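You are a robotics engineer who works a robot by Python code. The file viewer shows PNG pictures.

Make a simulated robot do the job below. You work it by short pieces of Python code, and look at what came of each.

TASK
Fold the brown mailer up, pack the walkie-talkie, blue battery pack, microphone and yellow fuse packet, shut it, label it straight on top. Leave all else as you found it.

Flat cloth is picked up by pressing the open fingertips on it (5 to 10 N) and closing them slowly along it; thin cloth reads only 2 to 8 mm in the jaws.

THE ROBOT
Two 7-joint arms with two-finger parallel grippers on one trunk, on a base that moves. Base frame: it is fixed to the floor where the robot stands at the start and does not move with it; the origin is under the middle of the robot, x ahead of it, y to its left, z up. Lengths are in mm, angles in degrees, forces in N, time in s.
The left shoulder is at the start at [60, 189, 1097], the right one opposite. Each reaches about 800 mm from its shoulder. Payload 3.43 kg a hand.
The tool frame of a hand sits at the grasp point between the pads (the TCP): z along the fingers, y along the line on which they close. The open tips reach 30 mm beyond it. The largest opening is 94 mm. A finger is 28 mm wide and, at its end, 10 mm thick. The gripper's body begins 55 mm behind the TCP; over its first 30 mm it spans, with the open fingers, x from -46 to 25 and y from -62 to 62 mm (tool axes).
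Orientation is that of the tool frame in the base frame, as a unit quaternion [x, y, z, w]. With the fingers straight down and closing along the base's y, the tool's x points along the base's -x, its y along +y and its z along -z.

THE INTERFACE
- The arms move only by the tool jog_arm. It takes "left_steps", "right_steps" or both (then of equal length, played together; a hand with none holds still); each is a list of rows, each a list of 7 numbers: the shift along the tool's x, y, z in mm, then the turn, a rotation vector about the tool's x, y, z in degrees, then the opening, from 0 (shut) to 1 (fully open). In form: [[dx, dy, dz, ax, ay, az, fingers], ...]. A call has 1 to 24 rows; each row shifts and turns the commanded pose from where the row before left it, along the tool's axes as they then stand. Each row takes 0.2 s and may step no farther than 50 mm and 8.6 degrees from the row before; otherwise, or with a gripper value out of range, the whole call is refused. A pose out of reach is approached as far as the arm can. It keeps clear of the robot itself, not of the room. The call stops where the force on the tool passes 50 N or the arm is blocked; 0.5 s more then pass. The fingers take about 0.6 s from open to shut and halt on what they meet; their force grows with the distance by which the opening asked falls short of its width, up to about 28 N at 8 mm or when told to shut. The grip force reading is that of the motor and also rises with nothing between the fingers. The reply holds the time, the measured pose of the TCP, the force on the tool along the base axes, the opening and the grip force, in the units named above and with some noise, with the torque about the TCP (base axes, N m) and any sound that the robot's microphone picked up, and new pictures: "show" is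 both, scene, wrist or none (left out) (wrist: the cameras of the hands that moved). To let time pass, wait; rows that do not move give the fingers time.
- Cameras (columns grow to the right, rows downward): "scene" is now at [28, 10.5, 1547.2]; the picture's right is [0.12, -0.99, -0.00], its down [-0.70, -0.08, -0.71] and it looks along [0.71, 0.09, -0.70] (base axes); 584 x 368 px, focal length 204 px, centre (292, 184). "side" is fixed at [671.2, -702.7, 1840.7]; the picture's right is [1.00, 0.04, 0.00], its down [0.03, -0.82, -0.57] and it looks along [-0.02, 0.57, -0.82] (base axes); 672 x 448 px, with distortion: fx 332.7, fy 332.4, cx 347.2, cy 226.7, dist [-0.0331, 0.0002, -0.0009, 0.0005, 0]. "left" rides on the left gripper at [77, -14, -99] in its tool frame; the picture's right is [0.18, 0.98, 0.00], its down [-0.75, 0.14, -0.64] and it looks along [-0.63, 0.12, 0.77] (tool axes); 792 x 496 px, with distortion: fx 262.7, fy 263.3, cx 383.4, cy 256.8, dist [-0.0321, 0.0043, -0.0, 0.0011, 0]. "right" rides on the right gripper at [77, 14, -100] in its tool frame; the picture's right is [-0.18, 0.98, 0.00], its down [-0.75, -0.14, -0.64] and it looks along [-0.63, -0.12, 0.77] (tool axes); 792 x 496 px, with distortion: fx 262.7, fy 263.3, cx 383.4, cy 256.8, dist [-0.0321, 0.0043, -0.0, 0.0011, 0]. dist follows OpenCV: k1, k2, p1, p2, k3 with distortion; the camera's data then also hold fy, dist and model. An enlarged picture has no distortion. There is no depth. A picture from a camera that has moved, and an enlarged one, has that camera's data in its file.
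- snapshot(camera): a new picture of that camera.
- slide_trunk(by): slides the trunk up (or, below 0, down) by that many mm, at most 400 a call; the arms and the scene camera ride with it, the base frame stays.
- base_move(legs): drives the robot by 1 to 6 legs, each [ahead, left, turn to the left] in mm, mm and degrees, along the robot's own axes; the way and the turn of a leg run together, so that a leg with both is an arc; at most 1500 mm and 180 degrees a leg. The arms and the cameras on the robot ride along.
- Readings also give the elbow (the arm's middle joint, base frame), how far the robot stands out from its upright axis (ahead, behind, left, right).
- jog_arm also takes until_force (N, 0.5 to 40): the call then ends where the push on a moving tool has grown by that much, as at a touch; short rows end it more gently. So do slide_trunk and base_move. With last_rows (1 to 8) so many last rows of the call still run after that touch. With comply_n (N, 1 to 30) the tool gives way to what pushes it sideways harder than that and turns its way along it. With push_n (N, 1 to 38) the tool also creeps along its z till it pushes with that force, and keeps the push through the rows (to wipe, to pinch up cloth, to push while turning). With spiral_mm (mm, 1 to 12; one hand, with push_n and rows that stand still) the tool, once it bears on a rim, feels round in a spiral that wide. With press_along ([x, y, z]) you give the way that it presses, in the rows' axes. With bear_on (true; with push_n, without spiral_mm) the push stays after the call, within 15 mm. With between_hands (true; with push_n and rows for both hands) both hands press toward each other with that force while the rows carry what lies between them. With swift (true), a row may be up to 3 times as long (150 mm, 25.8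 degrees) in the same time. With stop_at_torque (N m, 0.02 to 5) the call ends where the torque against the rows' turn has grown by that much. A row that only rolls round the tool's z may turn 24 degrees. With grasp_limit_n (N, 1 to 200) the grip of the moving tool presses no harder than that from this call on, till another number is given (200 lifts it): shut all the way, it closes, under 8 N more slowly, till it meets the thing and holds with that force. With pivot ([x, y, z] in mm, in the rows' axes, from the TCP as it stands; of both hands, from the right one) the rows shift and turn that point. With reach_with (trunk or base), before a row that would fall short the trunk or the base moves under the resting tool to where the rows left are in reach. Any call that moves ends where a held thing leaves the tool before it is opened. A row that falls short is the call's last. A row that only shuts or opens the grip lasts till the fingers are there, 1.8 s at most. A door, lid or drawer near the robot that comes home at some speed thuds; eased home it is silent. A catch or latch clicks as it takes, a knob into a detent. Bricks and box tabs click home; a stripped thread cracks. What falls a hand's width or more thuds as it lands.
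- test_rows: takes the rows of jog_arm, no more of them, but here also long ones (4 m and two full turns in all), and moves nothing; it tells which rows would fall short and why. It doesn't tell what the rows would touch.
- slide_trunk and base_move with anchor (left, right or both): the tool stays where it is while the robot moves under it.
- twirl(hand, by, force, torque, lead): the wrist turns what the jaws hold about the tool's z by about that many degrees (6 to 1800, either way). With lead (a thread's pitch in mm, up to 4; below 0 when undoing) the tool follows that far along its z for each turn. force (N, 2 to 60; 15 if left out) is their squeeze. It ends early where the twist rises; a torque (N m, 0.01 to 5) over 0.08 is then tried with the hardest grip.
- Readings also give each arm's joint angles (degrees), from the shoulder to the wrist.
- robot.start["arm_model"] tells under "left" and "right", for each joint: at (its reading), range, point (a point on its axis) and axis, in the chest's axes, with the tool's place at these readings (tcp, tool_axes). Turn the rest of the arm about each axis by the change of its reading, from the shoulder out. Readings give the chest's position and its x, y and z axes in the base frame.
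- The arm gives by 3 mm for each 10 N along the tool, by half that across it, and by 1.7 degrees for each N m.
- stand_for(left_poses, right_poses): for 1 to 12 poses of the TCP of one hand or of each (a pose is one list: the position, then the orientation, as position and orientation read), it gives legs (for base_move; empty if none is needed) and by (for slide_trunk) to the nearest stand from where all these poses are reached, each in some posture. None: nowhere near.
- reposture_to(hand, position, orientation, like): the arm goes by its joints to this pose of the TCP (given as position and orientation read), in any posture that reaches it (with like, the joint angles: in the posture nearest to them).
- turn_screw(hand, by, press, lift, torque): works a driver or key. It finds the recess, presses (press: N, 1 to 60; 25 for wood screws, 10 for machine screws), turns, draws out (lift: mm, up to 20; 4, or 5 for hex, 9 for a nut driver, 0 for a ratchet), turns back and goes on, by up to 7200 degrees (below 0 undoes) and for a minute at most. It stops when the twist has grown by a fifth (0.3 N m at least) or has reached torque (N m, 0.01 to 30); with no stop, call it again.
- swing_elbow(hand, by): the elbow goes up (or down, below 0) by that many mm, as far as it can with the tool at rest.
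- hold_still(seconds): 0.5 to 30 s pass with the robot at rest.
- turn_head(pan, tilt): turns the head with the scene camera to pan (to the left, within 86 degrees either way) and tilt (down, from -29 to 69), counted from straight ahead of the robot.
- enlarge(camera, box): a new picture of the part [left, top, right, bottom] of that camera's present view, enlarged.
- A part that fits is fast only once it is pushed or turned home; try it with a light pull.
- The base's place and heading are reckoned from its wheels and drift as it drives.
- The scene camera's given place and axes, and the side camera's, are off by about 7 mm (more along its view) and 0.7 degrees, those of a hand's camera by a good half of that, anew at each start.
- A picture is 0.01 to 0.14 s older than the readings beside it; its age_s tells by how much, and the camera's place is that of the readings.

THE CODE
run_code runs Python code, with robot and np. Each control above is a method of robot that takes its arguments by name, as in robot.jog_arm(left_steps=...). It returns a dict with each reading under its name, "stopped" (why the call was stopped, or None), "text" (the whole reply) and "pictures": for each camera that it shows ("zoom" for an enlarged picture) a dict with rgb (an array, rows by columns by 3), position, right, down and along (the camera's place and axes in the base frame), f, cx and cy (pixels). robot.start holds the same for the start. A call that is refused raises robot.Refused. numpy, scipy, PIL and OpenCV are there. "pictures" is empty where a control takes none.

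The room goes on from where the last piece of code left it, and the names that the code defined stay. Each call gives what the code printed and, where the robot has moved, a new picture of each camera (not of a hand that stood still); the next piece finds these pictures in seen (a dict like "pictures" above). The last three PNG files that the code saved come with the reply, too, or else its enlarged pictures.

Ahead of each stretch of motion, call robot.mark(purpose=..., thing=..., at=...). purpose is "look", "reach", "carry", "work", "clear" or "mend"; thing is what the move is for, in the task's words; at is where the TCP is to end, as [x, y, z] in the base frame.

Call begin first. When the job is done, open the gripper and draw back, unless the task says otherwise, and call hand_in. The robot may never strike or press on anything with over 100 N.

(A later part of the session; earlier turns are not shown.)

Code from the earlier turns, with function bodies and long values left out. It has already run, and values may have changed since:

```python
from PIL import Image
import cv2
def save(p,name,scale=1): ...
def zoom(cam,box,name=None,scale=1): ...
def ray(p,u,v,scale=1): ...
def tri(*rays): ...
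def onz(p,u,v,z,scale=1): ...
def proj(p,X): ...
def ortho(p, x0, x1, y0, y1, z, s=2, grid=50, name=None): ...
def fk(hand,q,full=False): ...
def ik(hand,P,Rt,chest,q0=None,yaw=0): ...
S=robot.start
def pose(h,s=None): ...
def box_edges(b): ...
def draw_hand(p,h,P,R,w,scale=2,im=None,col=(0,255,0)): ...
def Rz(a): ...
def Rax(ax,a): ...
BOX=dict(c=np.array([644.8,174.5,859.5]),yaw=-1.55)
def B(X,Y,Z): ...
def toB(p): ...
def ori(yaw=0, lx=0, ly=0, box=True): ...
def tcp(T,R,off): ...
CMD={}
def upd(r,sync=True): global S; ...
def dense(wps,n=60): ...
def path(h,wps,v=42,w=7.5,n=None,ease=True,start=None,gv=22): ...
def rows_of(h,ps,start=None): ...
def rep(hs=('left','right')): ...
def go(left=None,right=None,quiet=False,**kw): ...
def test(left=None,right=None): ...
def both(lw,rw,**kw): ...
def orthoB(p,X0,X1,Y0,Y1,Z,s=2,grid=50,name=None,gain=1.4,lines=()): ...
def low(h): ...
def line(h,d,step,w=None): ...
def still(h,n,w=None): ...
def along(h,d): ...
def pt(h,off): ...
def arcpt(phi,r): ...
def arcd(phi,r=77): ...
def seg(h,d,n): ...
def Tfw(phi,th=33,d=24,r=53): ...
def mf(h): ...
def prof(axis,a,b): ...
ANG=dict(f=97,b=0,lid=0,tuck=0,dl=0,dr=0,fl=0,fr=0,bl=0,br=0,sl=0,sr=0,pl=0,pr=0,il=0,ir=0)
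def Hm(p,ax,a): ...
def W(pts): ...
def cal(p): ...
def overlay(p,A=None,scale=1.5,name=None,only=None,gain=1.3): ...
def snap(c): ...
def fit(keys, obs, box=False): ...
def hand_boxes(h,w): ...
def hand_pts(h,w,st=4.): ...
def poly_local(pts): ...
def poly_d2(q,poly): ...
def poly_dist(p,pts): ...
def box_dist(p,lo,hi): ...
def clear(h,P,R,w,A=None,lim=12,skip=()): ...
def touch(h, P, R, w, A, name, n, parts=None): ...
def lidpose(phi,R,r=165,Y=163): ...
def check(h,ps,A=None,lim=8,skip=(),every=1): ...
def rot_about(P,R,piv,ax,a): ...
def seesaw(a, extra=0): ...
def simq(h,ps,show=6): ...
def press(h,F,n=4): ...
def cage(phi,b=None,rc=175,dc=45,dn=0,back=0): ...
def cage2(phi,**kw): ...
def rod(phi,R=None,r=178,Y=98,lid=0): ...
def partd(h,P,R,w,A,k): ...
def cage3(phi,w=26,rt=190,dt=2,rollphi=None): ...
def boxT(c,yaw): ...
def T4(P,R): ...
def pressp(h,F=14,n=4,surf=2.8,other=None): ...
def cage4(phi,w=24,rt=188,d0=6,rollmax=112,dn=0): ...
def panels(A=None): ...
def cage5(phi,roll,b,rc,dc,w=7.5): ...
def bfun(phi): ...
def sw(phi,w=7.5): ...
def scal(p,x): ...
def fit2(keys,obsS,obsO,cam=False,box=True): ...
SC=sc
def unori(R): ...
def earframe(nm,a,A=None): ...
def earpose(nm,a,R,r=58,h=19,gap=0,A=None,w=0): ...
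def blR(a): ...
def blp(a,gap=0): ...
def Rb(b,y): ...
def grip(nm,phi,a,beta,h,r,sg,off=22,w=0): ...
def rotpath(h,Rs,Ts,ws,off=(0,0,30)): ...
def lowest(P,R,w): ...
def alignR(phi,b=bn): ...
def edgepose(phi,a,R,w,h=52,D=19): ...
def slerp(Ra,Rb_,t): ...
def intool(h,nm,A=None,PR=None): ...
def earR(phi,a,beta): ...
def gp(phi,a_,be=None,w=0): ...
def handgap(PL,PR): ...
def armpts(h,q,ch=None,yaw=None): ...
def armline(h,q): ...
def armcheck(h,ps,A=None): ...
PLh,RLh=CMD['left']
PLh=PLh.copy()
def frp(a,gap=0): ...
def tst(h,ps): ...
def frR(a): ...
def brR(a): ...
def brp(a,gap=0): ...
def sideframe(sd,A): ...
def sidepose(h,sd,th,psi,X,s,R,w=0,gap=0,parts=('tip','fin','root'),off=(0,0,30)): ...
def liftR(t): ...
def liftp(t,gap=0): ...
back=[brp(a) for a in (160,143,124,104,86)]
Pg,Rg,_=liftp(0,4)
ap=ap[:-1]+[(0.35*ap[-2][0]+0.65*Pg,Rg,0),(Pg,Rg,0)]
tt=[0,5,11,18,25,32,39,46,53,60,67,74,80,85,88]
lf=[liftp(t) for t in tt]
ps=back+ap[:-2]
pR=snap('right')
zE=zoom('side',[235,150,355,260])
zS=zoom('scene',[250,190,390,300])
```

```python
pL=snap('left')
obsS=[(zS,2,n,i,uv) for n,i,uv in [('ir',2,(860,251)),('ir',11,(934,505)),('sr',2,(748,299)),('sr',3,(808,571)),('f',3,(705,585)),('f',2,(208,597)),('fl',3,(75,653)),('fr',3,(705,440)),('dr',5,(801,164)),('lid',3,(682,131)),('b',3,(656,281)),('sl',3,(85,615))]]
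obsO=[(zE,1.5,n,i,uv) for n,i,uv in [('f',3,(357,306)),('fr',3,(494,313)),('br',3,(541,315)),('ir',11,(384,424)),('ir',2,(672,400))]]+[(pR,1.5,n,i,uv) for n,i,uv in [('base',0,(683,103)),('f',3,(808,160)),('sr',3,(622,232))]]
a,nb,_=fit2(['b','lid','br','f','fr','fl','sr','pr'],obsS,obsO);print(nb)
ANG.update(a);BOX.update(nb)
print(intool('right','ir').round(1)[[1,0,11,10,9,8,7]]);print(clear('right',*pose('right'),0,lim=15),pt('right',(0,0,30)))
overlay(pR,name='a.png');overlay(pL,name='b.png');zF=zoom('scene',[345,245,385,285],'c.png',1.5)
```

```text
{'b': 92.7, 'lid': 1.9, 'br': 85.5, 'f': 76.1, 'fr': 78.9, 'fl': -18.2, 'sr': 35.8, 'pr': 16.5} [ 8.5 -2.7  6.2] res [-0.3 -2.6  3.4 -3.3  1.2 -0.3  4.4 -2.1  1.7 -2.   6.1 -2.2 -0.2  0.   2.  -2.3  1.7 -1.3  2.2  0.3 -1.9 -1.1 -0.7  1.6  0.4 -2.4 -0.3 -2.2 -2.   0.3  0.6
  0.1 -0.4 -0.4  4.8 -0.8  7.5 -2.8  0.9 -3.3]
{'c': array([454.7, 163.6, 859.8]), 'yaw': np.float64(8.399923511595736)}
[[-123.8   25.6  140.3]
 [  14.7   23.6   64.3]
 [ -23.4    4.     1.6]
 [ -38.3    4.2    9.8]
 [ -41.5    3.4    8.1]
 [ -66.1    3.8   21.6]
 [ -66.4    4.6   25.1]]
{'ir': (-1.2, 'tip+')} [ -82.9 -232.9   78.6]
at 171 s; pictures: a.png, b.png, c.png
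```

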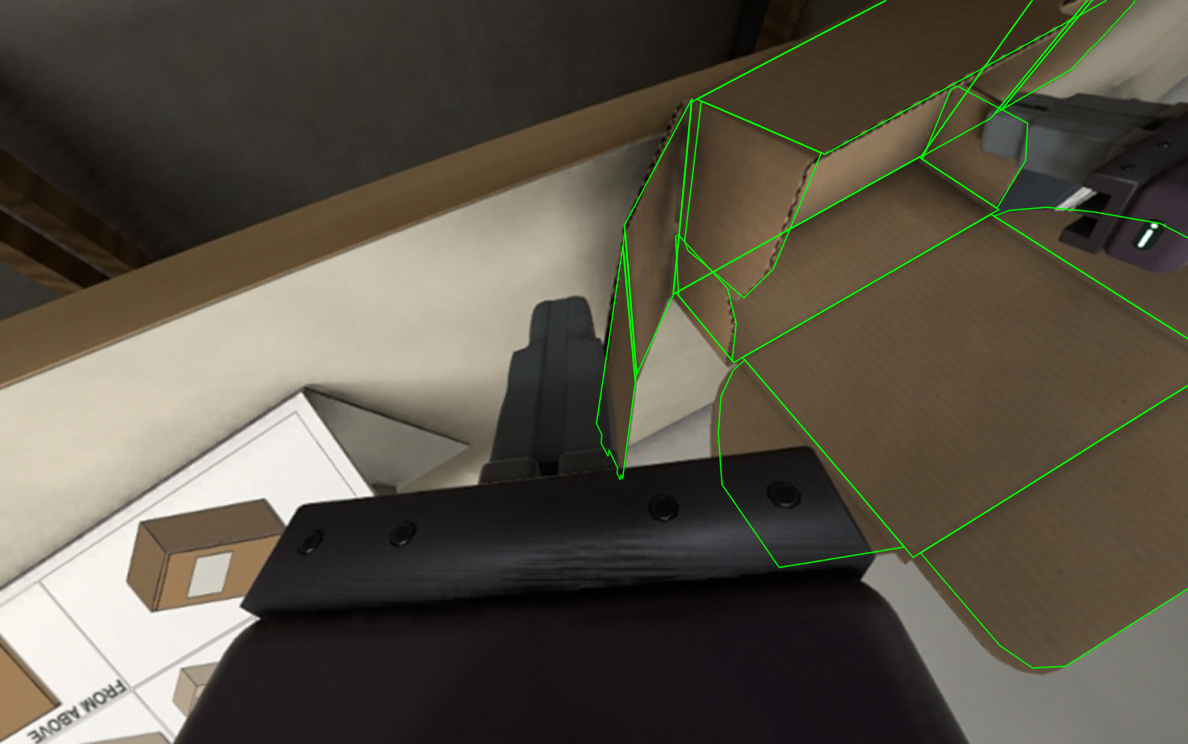

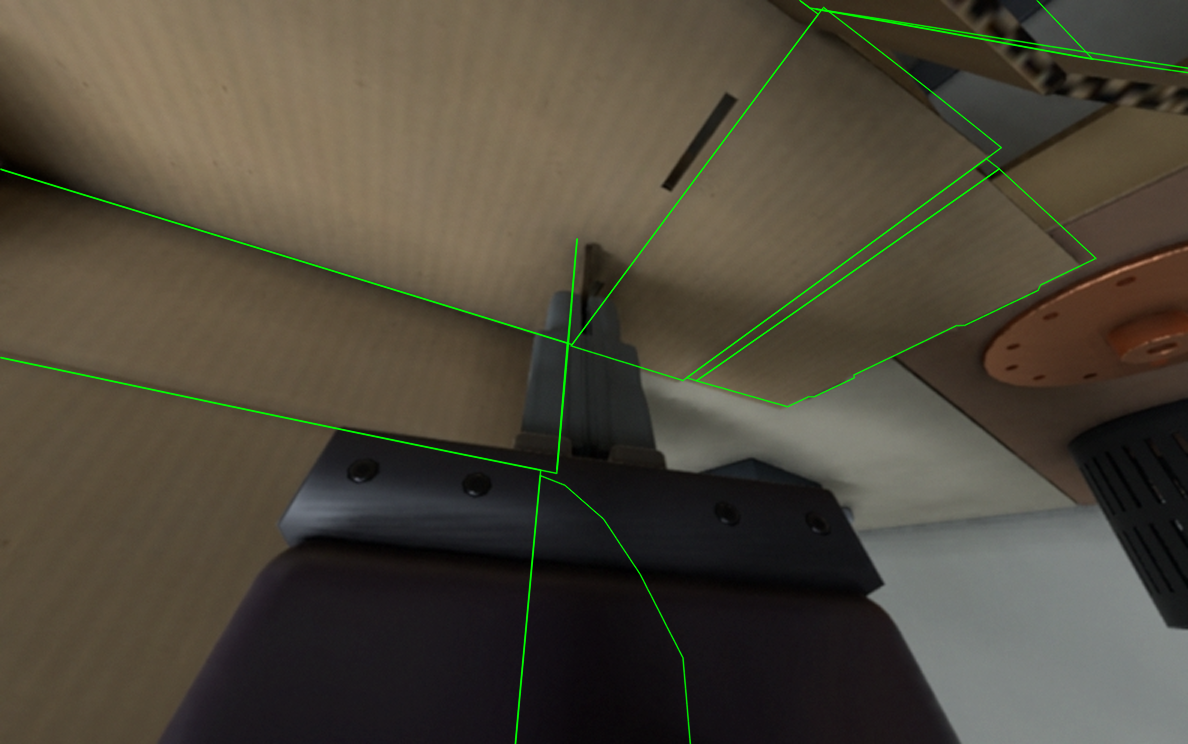

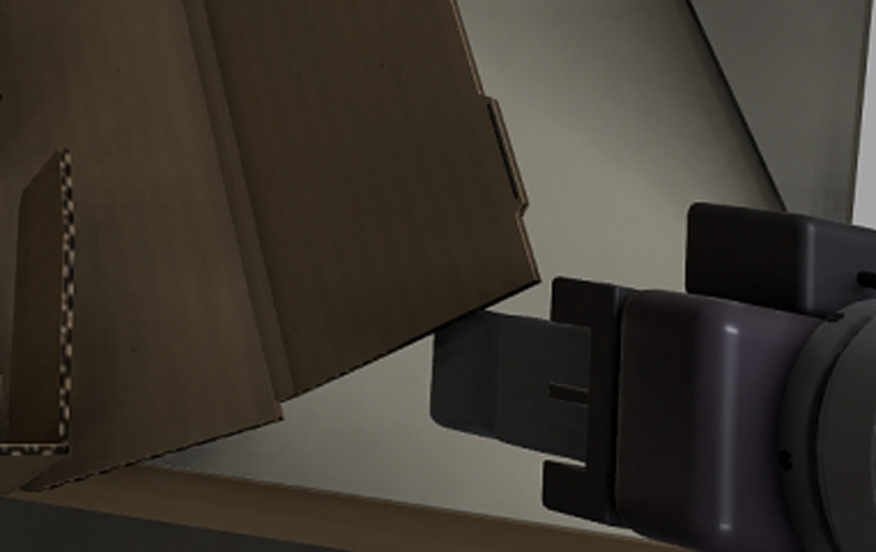

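```python
ANG.update(pr=8,ir=8.5);print(unori(pose('right')[1]))
sch=[(37,17,-82.5,43,(-1,-27,-28)),(39,18,-82,44,(-3,-25,-34)),(41,19,-80,46,(-4,-23,-40)),(42.5,19.5,-73,48,(-4,-21,-41)),(44,20,-62,51,(-4,-19,-40)),(45,21,-50,54,(-4,-17,-38)),(46,21,-38,56,(-4,-15,-36)),(47,22,-30,57,(-4,-14,-35))]
ps=[sidepose('right','r',th,psi,X,s,ori(*o)) for th,psi,X,s,o in sch]
AA=[{'sr':th,'pr':psi/2,'ir':psi/2} for th,psi,*_ in sch]
for p,A in zip(ps,AA): print(toB(p[0]+30*p[1][:,2]),clear('right',*p,A,lim=14))
print(np.array(rows_of('right',ps)).round(1));simq('right',ps,3);armcheck('right',ps,AA);print(tst('right',ps))
```

```text
[ -0.8 -28.8 -22.3]
[ -82.5 -233.    80.8] {'ir': (-0.1, 'tip+')}
[ -82.  -227.9   87.3] {'ir': (0.0, 'tip+')}
[ -80.  -224.9   93.3] {'ir': (-0.2, 'tip+')}
[ -73.  -224.    97.3] {'ir': (-0.0, 'tip+')}
[ -62.  -223.7  102.2] {'ir': (-0.0, 'tip+')}
[ -50.  -222.2  107.2] {'ir': (-0.0, 'tip+')}
[ -38.  -221.   110.7] {'ir': (0.0, 'tip+')}
[ -30.  -218.6  113.9] {'ir': (-0.0, 'tip+')}
[[ -0.6  -3.4  -2.7  -4.9   1.7   3.    0. ]
 [ -2.9   4.8  -2.6  -5.3   2.2   4.6   0. ]
 [ -4.    3.1  -1.9  -5.3   2.3   3.4   0. ]
 [ -8.3   3.4   0.4  -0.8   2.1   0.4   0. ]
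 [-12.2   4.8   0.7   1.1   1.9  -0.3   0. ]
 [-12.9   6.2   1.2   2.    1.9  -0.6   0. ]
 [-12.8   5.    1.6   2.1   1.9  -0.6   0. ]
 [ -8.2   5.    1.    1.    0.9  -0.3   0. ]]
    0 [  33    7   64  101   86   38 -117    0]
    4 [ 32  20  49  98  65  48 -89   0]
    7 [ 24  21  42  96  58  45 -75   0]
    max step [3.  5.4 5.5 1.8 8.  5.1 9.9] max err 0.0
  arm to sign, lid, other arm; hand gap [136. 192. 257. 253.] [7 7 0 7]
every row is in reach
at 171 s; pictures: scene, side
```

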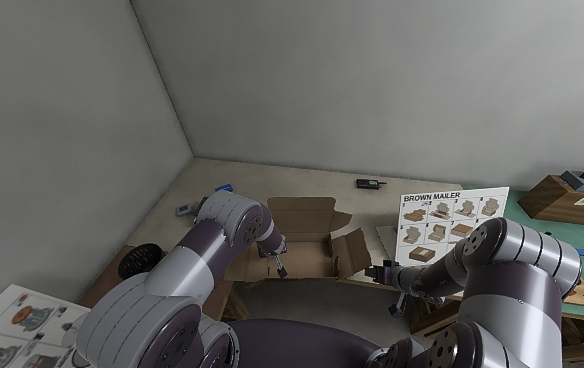

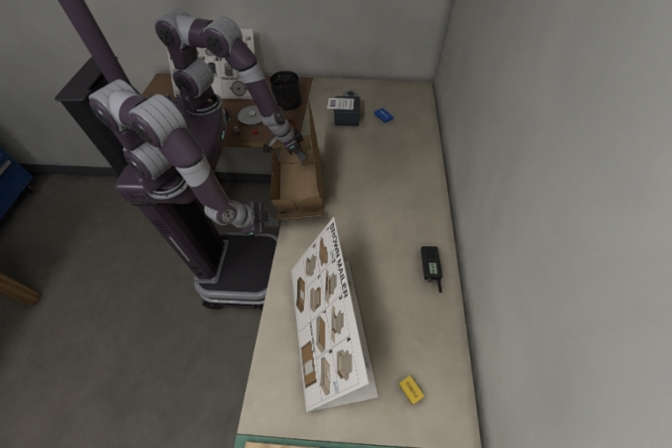

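```python
robot.mark(purpose='work',thing='brown mailer: right side wall',at=[float(x) for x in ps[-1][0]])
r=go(right=ps,quiet=True);rep()
ANG.update(sr=47,pr=11,ir=11)
def look3(sb=[250,190,390,300],db=[235,150,355,260],h='right'):
    global pR,pL,zE,zS
    pR=snap('right');pL=snap('left');overlay(pR if h=='right' else pL,name='a.png');zE=zoom('side',db);overlay(zE,name='b.png');zS=zoom('scene',sb);overlay(scal(zS,SC),name='c.png',scale=2)
look3()
```

```text
left tcp [445.8 266.4 929.3] tipsB [ 16.6 105.2  41.4] err [-1.  -0.9  7.1] [ 0.5 -0.7  0.3] F [-3.4, 2.8, 17.1] T [0.08, -0.14, 0.37] w 1.9 g 27.7 q [-17   3  76  85  92 -12 -55]
right tcp [451.4 -77.  995.8] tipsB [ -31.1 -220.8  112.2] err [-0.8 -2.4 -1.7] [ 0.2  0.  -0.3] F [-0.6, -0.8, -0.8] T [-0.07, 0.03, 0.01] w 0.1 g 22.0 q [ 25  22  42  96  58  45 -76]
t 173.6 stopped: None {"right joints allow a turn about the tool's z of": [250.0, -100.0], 'stops so far': '2, the hardest at 67 N'}
at 174 s; pictures: scene, right, side, a.png, b.png, c.png
```

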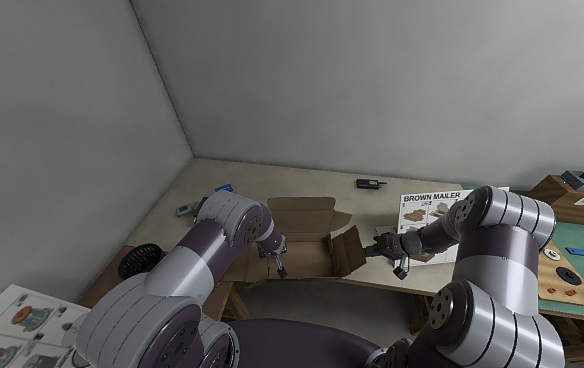

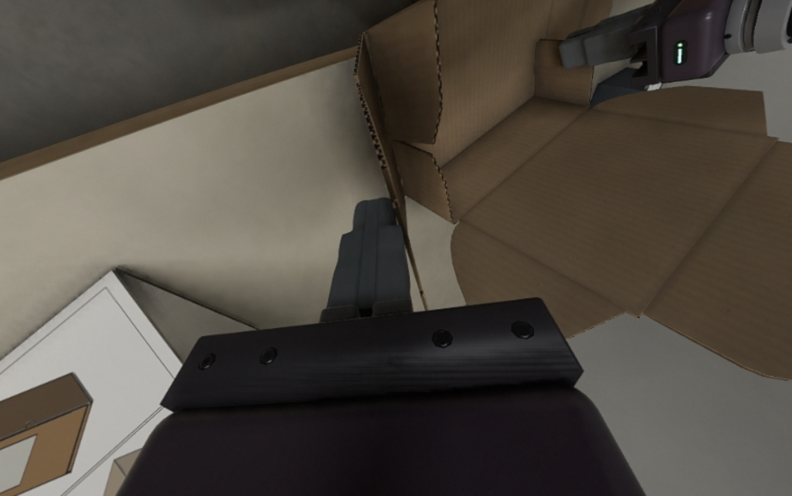

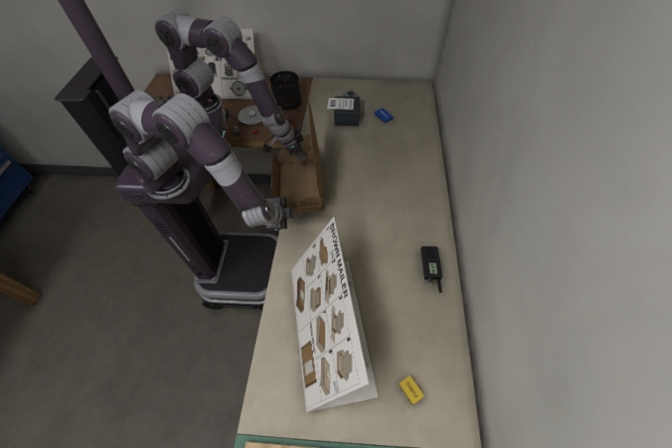

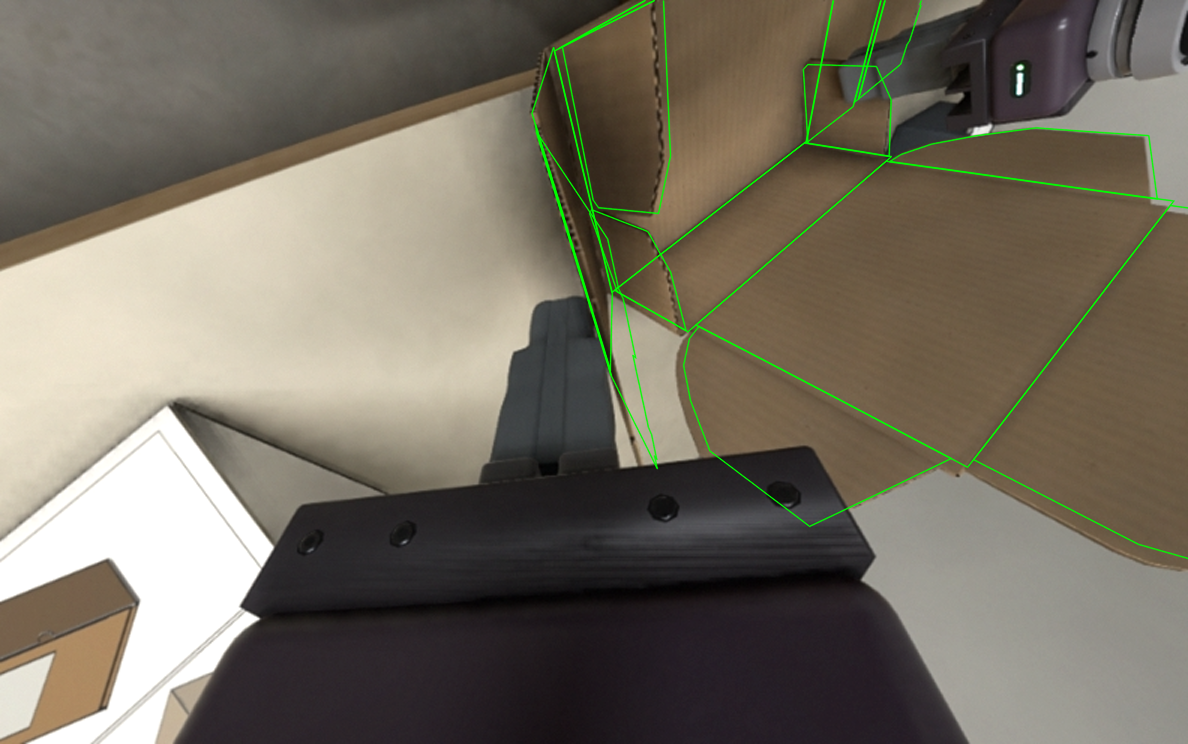

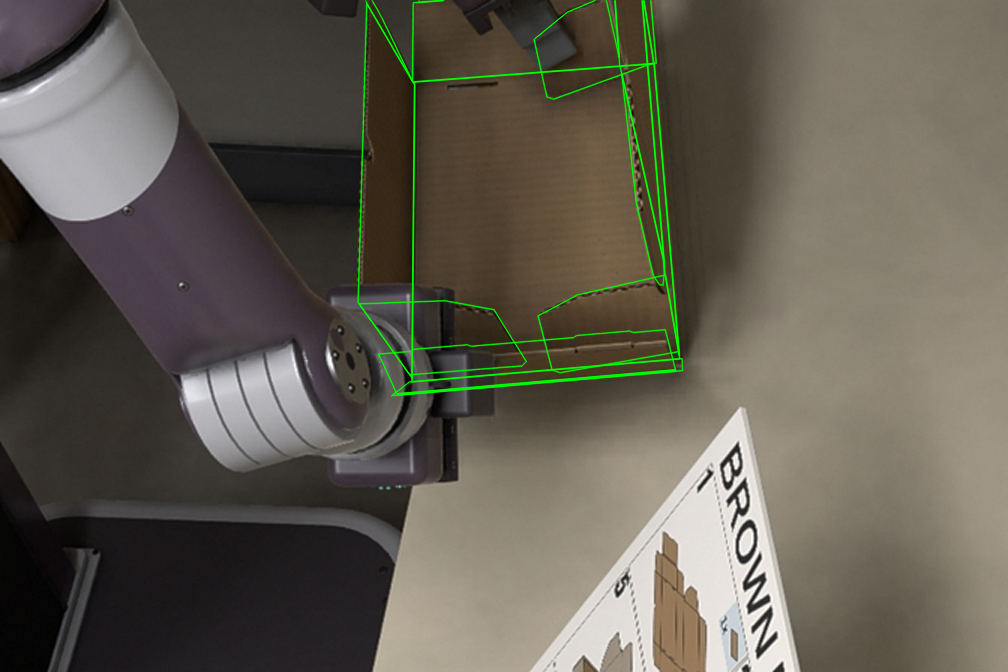

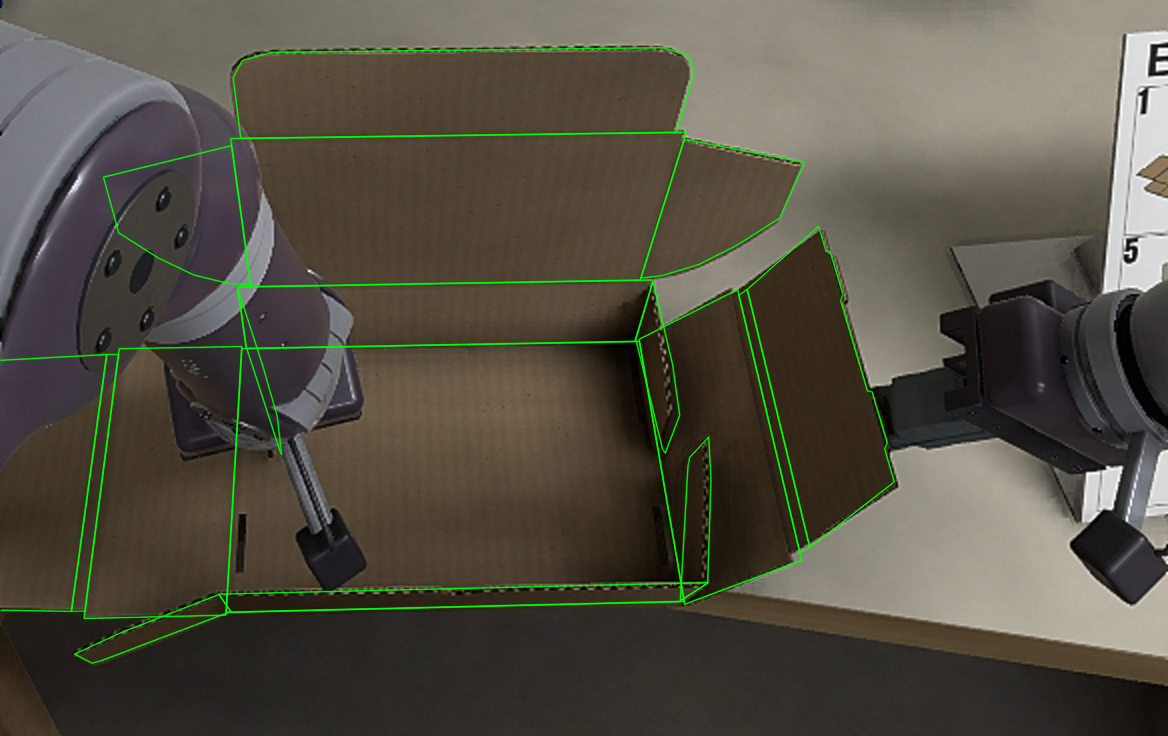

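```python
def about(PR,pt_,axis,deg):
    Q=Rax(Rz(BOX['yaw'])@np.array(axis,float),deg);o=B(*pt_);return o+Q@(PR[0]-o),Q@PR[1]
PLm=pose('left');Pe,Re=about(PLm,(81.5,0,1.4),(0,1,0),4.6);Pe=Pe-[0,0,1.0]
print(Pe-CMD['left'][0])
sch=[(48,18,-30,57,(-4,-14,-35)),(50,18,-30,57,(-4,-14,-34)),(55,20,-30,57,(-3,-13,-30)),(62,23,-30,57,(-2,-12,-25)),(69,26,-30,57,(-1,-11,-20)),(76,30,-30,57,(0,-10,-16)),(82,34,-30,57,(0,-9,-12)),(86,39,-30,57,(0,-8,-9))]
ps=[sidepose('right','r',th,psi,X,s,ori(*o)) for th,psi,X,s,o in sch]
AA=[{'sr':th,'pr':psi/2,'ir':psi/2,'b':88,'lid':1} for th,psi,*_ in sch]
check('right',ps,AA,lim=20,skip=('ir',));simq('right',ps,4);print(tst('right',ps))
lp=path('left',[(Pe,Re,0)],v=6,ease=False);print(len(lp))
robot.mark(purpose='work',thing='brown mailer: right side wall',at=[float(x) for x in ps[-1][0]])
r=go(left=lp,right=ps,quiet=True);rep()
ANG.update(sr=86,pr=19.5,ir=19.5,b=88,lid=1,fr=87,br=89)
look3()
```

```text
[ 4.7 -0.1 11.9]
right 8 rows; near: {}
    0 [ 24  22  41  96  58  45 -75   0]
    2 [ 19  17  41 100  57  39 -72   0]
    5 [ -1  11  33 111  47  23 -50   0]
    7 [-12  16  24 116  29  17 -23   0]
    max step [ 6.9  3.9  5.1  4.1  9.7  5.7 13.5] max err 0.0
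every row is in reach
3
left tcp [453.1 266.2 934.3] tipsB [ 21.6 103.9  45.7] err [ 1.7 -1.   0.2] [-0.  -0.3  0.1] F [-0.4, 2.2, 4.6] T [-0.03, -0.07, 0.1] w 1.9 g 28.2 q [-16  14  57  94  99 -10 -64]
right tcp [ 436.8   45.9 1025.7] tipsB [ -30.8 -109.2  136.5] err [-0.5 -1.7 -2.9] [-0.1  0.1 -0.2] F [-0.3, -3.4, -0.6] T [-0.09, 0.0, 0.08] w 0.1 g 22.1 q [-12  16  24 117  30  16 -25]
t 175.7 stopped: None {"left joints allow a turn about the tool's z of": [160.0, -290.0], "right joints allow a turn about the tool's z of": [200.0, -160.0], 'stops so far': '2, the hardest at 67 N'}
at 176 s; pictures: scene, right, left, side, a.png, b.png, c.png
```

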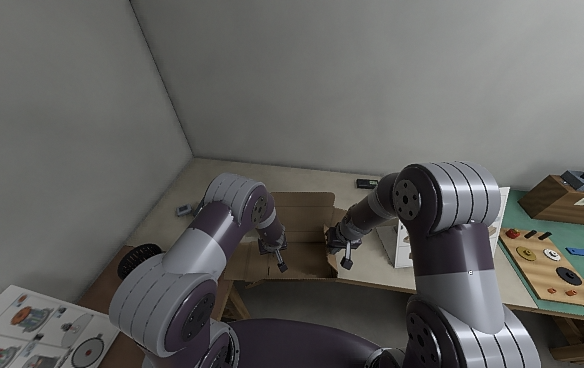

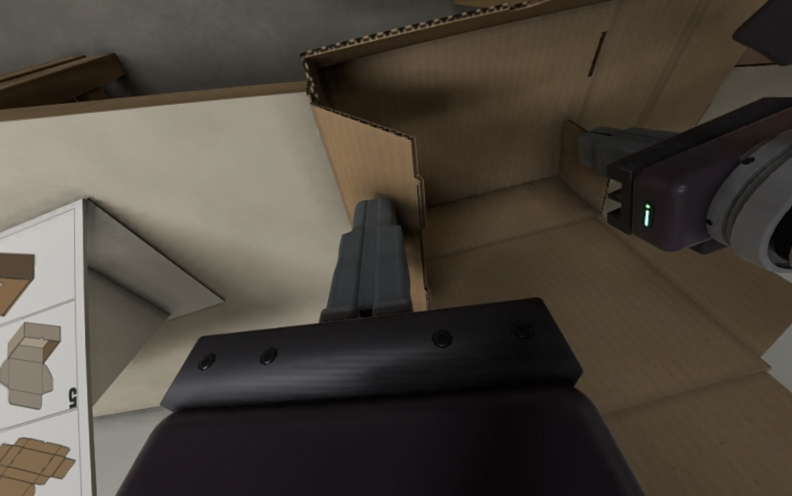

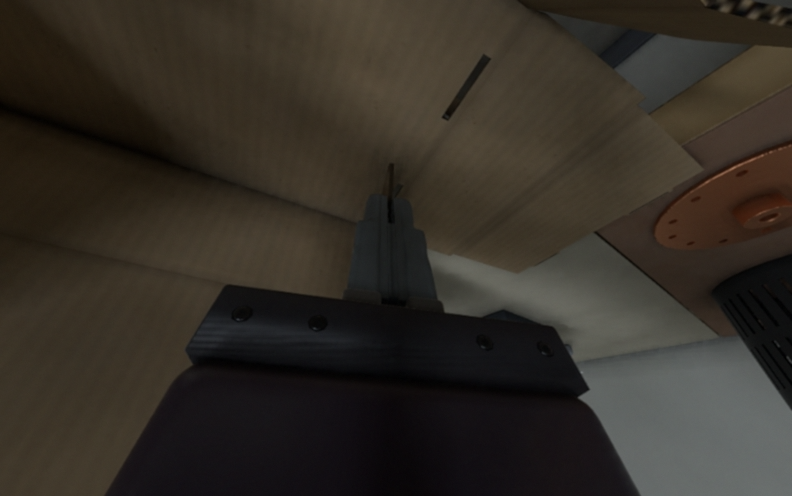

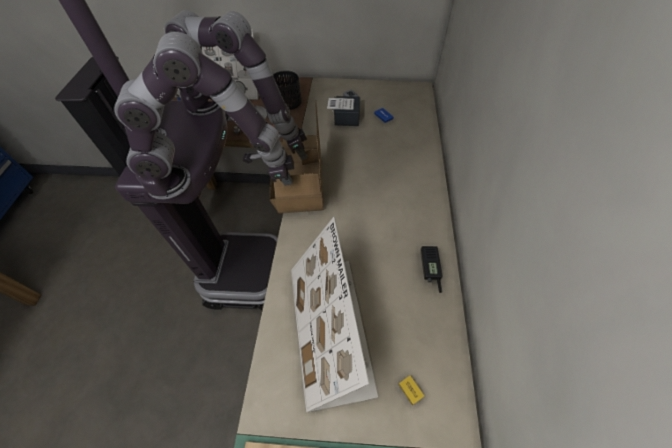

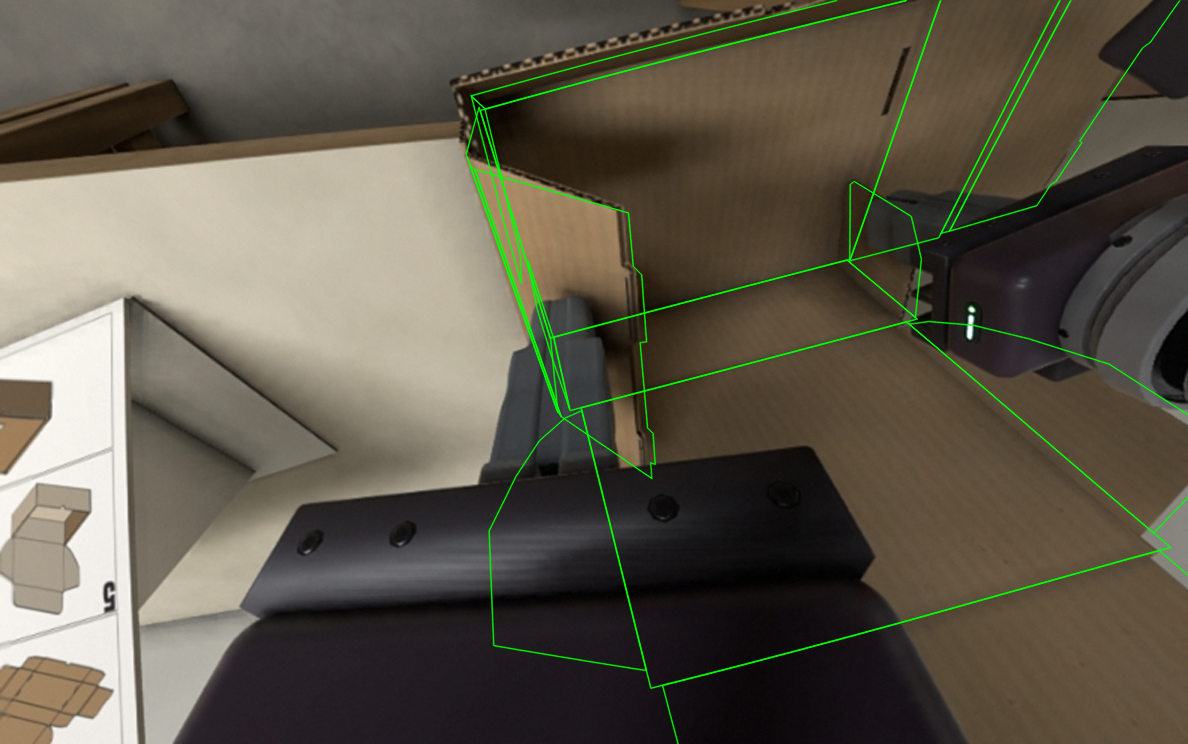

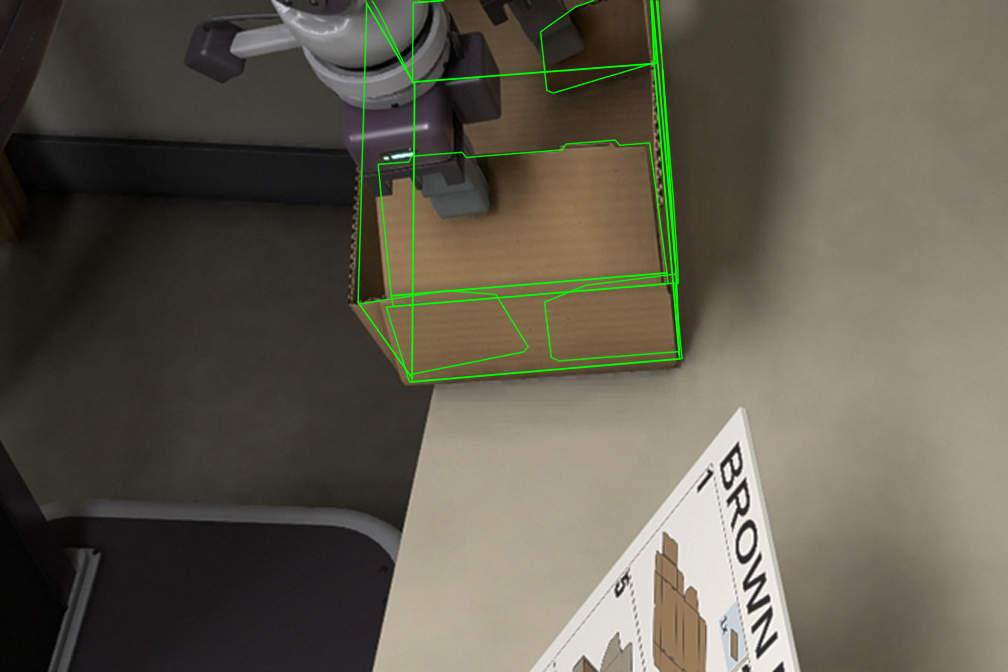

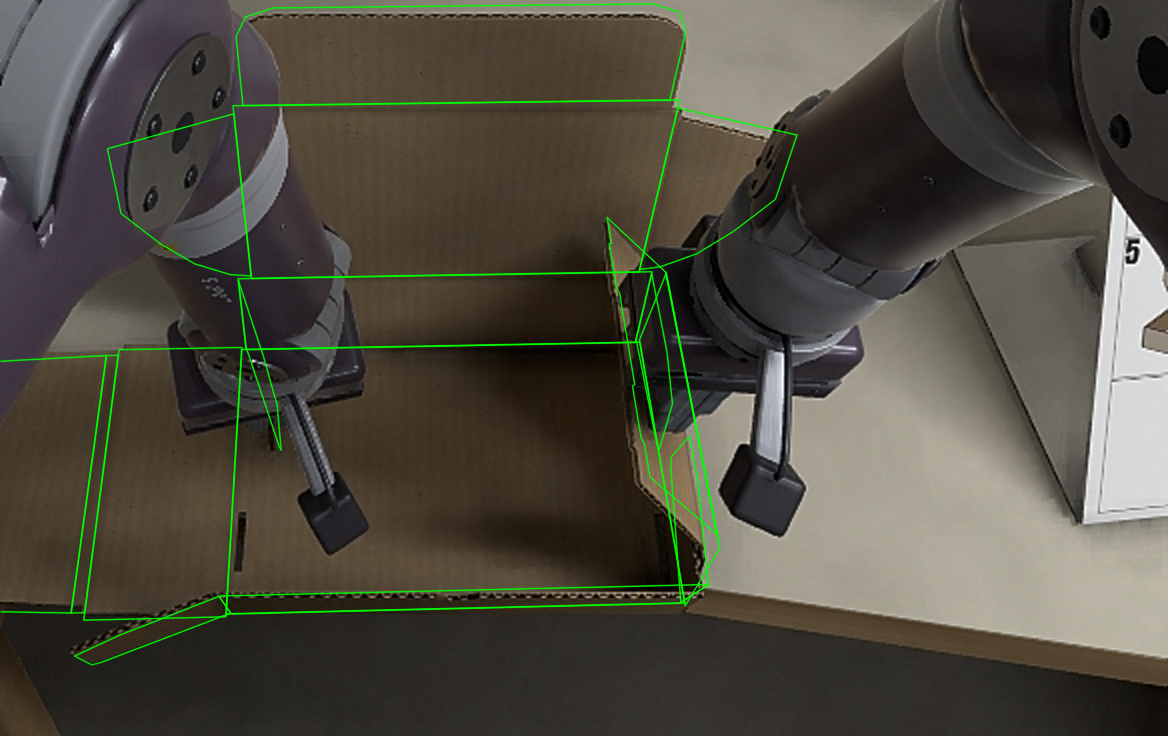

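```python
obsS=[(zS,2,n,i,uv) for n,i,uv in [('ir',11,(637,485)),('ir',2,(606,220)),('f',3,(703,596)),('f',2,(213,600)),('fl',3,(72,651))]]
obsO=[(zE,1.5,n,i,uv) for n,i,uv in [('ir',11,(376,166)),('ir',2,(648,146)),('sr',0,(405,385)),('sr',1,(678,365)),('f',3,(350,303))]]+[(pR,1.5,n,i,uv) for n,i,uv in [('f',3,(452,80)),('ir',11,(621,209)),('sr',3,(461,147))]]+[(pL,1,n,i,uv) for n,i,uv in [('il',2,(517,272)),('sl',2,(449,255)),('il',11,(703,171)),('sl',3,(643,100))]]
a,nb,_=fit2(['f','sr','pr'],obsS,obsO);print(nb)
ANG.update(a);BOX.update(nb);print(ANG['pr']+ANG['ir'],clear('right',*pose('right'),0,lim=15),pt('right',(0,5,30)))
o,e,n=sideframe('r',{});print((pt('right',(0,5,30))-o)@e)
def foldpose(h,sd,th,psi,X,s,R,w=None,out=4,gap=0):
    sg=1 if sd=='r' else -1;ysg=np.sign((Rz(-BOX['yaw'])@R)[1,1])*sg;part=('tip+','fin+') if ysg>0 else ('tip-','fin-')
    A={'s'+sd:th,'p'+sd:psi/2,'i'+sd:psi/2};o,e,n=sideframe(sd,A)
    T=o+s*e+[X,0,0]-n*1.4
    w0=40.
    P=tcp(B(*T),R,(0,ysg*(w0/2+(5 if psi<95 else max(0,5-(psi-95)/4))),30));P=touch(h,P,R,w0,A,['i'+sd],n,part)-Rz(BOX['yaw'])@n*gap
    pad=P+R@[0,ysg*w0/2,30]
    if w is None: w=(toB(pad)[1]*sg)+130+out
    return pad-R@[0,ysg*w/2,30],R,w
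sch=[(89,46,8,-7),(90,55,20,-5),(90,65,35,-3),(90,75,52,-1),(90,85,68,0),(90,95,None,0),(90,105,None,0),(90,115,None,0),(90,123,None,0),(90,128,None,0)]
ps=[foldpose('right','r',th,psi,-28,58,ori(0,-7,ly),w,out=np.interp(psi,[95,128],[8,4])) for th,psi,w,ly in sch]
AA=[{'sr':th,'pr':psi/2,'ir':psi/2} for th,psi,*_ in sch]
for p,A in zip(ps,AA): print(toB(p[0]+30*p[1][:,2]),round(p[2],1),clear('right',*p,A,lim=10))
simq('right',ps,4);armcheck('right',ps,AA);print(tst('right',ps))
```

```text
{'f': 72.7, 'sr': 85.0, 'pr': 24.5} [ 1.9 -2.1 -1.5] res [ 3.  -2.1  1.   0.9  3.8  0.7  2.8 -2.4  1.3 -0.8  1.  -0.9  0.4  1.2  0.7 -1.8  0.7 -0.5 -1.5  0.4  6.2 -2.4  4.3 -2.  -0.4  1.2 -0.2  2.4 -0.2  1.3  0.3
 -1.3  0.5 -2. ]
{'c': array([456.6, 161.5, 859.8]), 'yaw': np.float64(6.913484786854471)}
44.02987439236524 {'ir': (2.4, 'tip+')} [ -29.7 -102.7  137.3]
58.29978811195978
[-28.  -99.2 131. ] 8 {'ir': (-0.0, 'tip+')}
[-28.  -95.7 123. ] 20 {'ir': (0.0, 'tip+')}
[-28.  -96.5 114.1] 35 {'ir': (-0.0, 'tip+')}
[ -28.  -100.1  104.5] 52 {'ir': (0.0, 'tip+')}
[ -28.  -105.1   94.1] 68 {'ir': (0.0, 'tip+')}
[ -28.  -104.    83.5] 68.0 {'ir': (-0.0, 'tip+'), 'fr': (7.2, 'tip-'), 'sr': (8.2, 'tip-'), 'pr': (8.2, 'tip-')}
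[ -28.  -102.5   73.1] 68.6 {'ir': (0.0, 'tip+'), 'fr': (5.7, 'tip-'), 'sr': (6.8, 'tip-'), 'pr': (6.8, 'tip-')}
[ -28.  -102.    62.2] 67.1 {'ir': (0.0, 'tip+'), 'fr': (4.4, 'tip-'), 'sr': (5.6, 'tip-'), 'pr': (5.6, 'tip-')}
[ -28.  -103.2   54.4] 62.8 {'ir': (0.0, 'tip+'), 'fr': (3.4, 'tip-'), 'sr': (4.6, 'tip-'), 'pr': (4.6, 'fin-')}
[ -28.  -104.2   49.7] 59.5 {'ir': (0.0, 'tip+'), 'fr': (2.8, 'tip-'), 'sr': (4.0, 'fin-'), 'pr': (4.0, 'fin-')}
    0 [-15  20  21 117  23  16 -13   0]
    3 [-19  25  20 116  -2  11  14   0]
    6 [-19  29  24 113 -11   8  23   0]
    9 [-19  31  29 109 -16   5  28   0]
    max step [ 2.1  2.1  1.8  1.6  9.7  1.8 10. ] max err 0.0
  arm to sign, lid, other arm; hand gap [251.  94.  81.  96.] [9 9 7 7]
every row is in reach
at 176 s; pictures: scene, side
```

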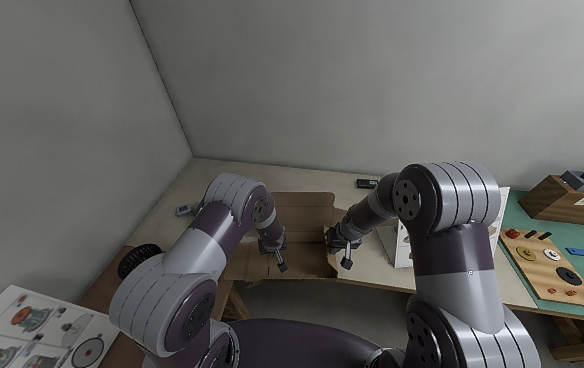

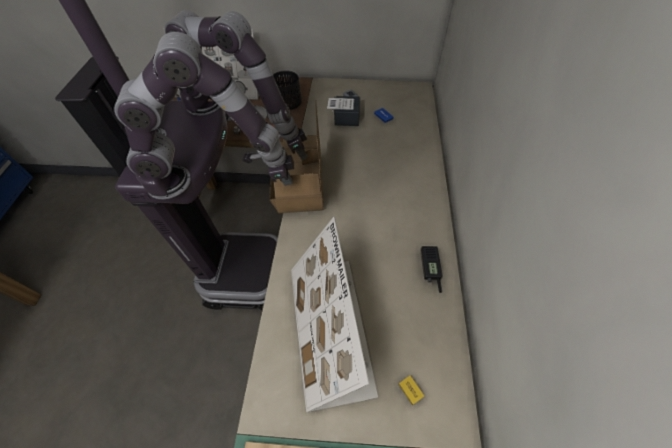

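```python
z7=zoom('right',[270,30,430,150],'a.png',1.5);z8=zoom('scene',[318,250,352,284],'b.png',1.5);z9=zoom('left',[0,0,260,200],'c.png',1.2)
print(S['right_contact_force'],S['left_contact_force'])
```

```text
[-0.3, -3.4, -0.6] [-0.4, 2.2, 4.6]
at 176 s; pictures: a.png, b.png, c.png
```

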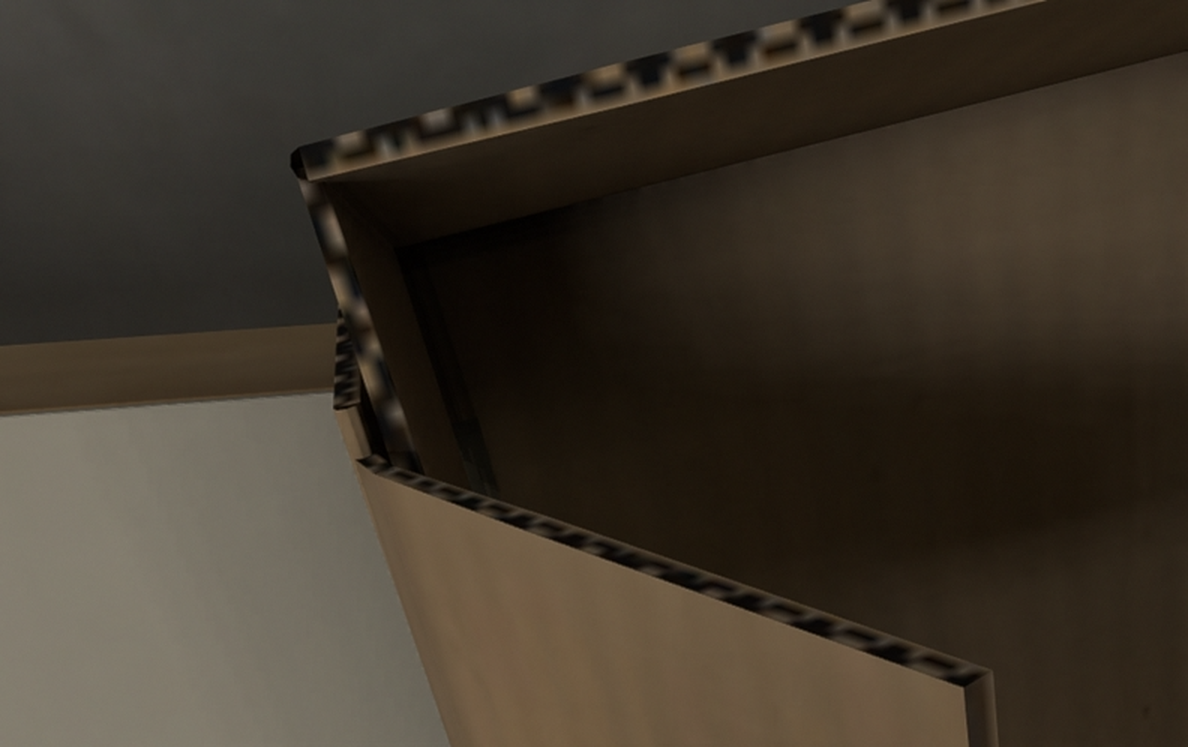

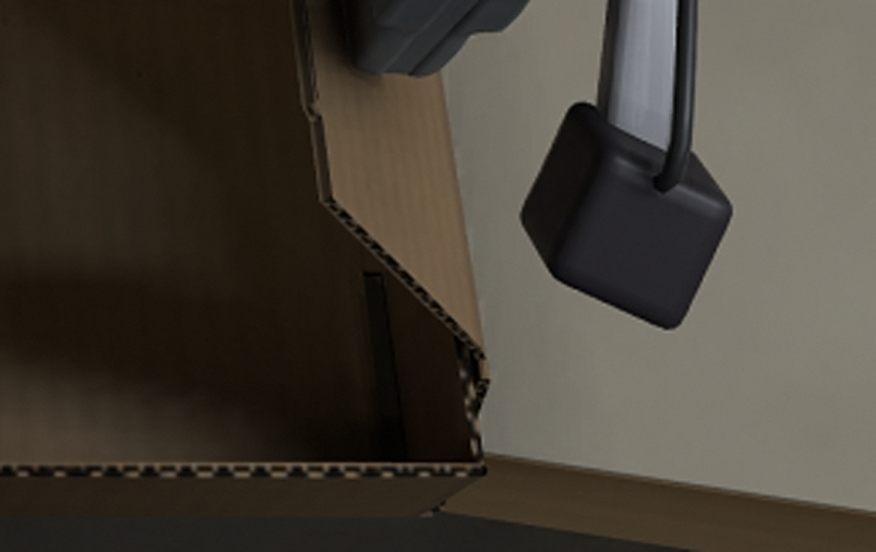

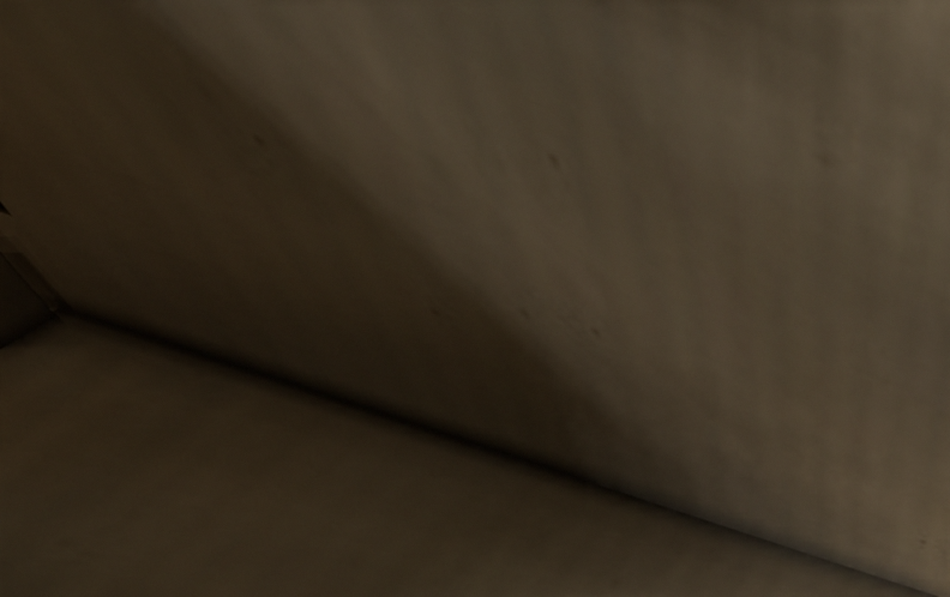

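```python
zf=zoom('right',[310,180,450,330])
def drawtool(p,h,w,name,scale=1.5):
    P,R=pose(h);im=cv2.resize(np.clip(p['rgb']*2.2,0,255).astype(np.uint8),None,fx=scale,fy=scale,interpolation=cv2.INTER_CUBIC)
    for s in(1,-1):
        for y in(w/2,w/2+10):
            q=np.array([[14,s*y,z] for z in(-40,8,30)]+[[-14,s*y,30]])@R.T+P
            cv2.polylines(im,[(proj(p,q)*scale*8).astype(np.int32)],False,(0,255,0),1,cv2.LINE_AA,3)
    q=np.array([[14,-w/2-10,30],[14,w/2+10,30]])@R.T+P;cv2.polylines(im,[(proj(p,q)*scale*8).astype(np.int32)],False,(255,0,0),1,cv2.LINE_AA,3)
    Image.fromarray(im).save(name)
drawtool(zf,'right',0,'a.png');zg=zoom('left',[325,175,465,325]);drawtool(zg,'left',1.9,'b.png')
print(zf['f'],zg['f'])
```

```text
869.5 870.0
at 176 s; pictures: a.png, b.png
```

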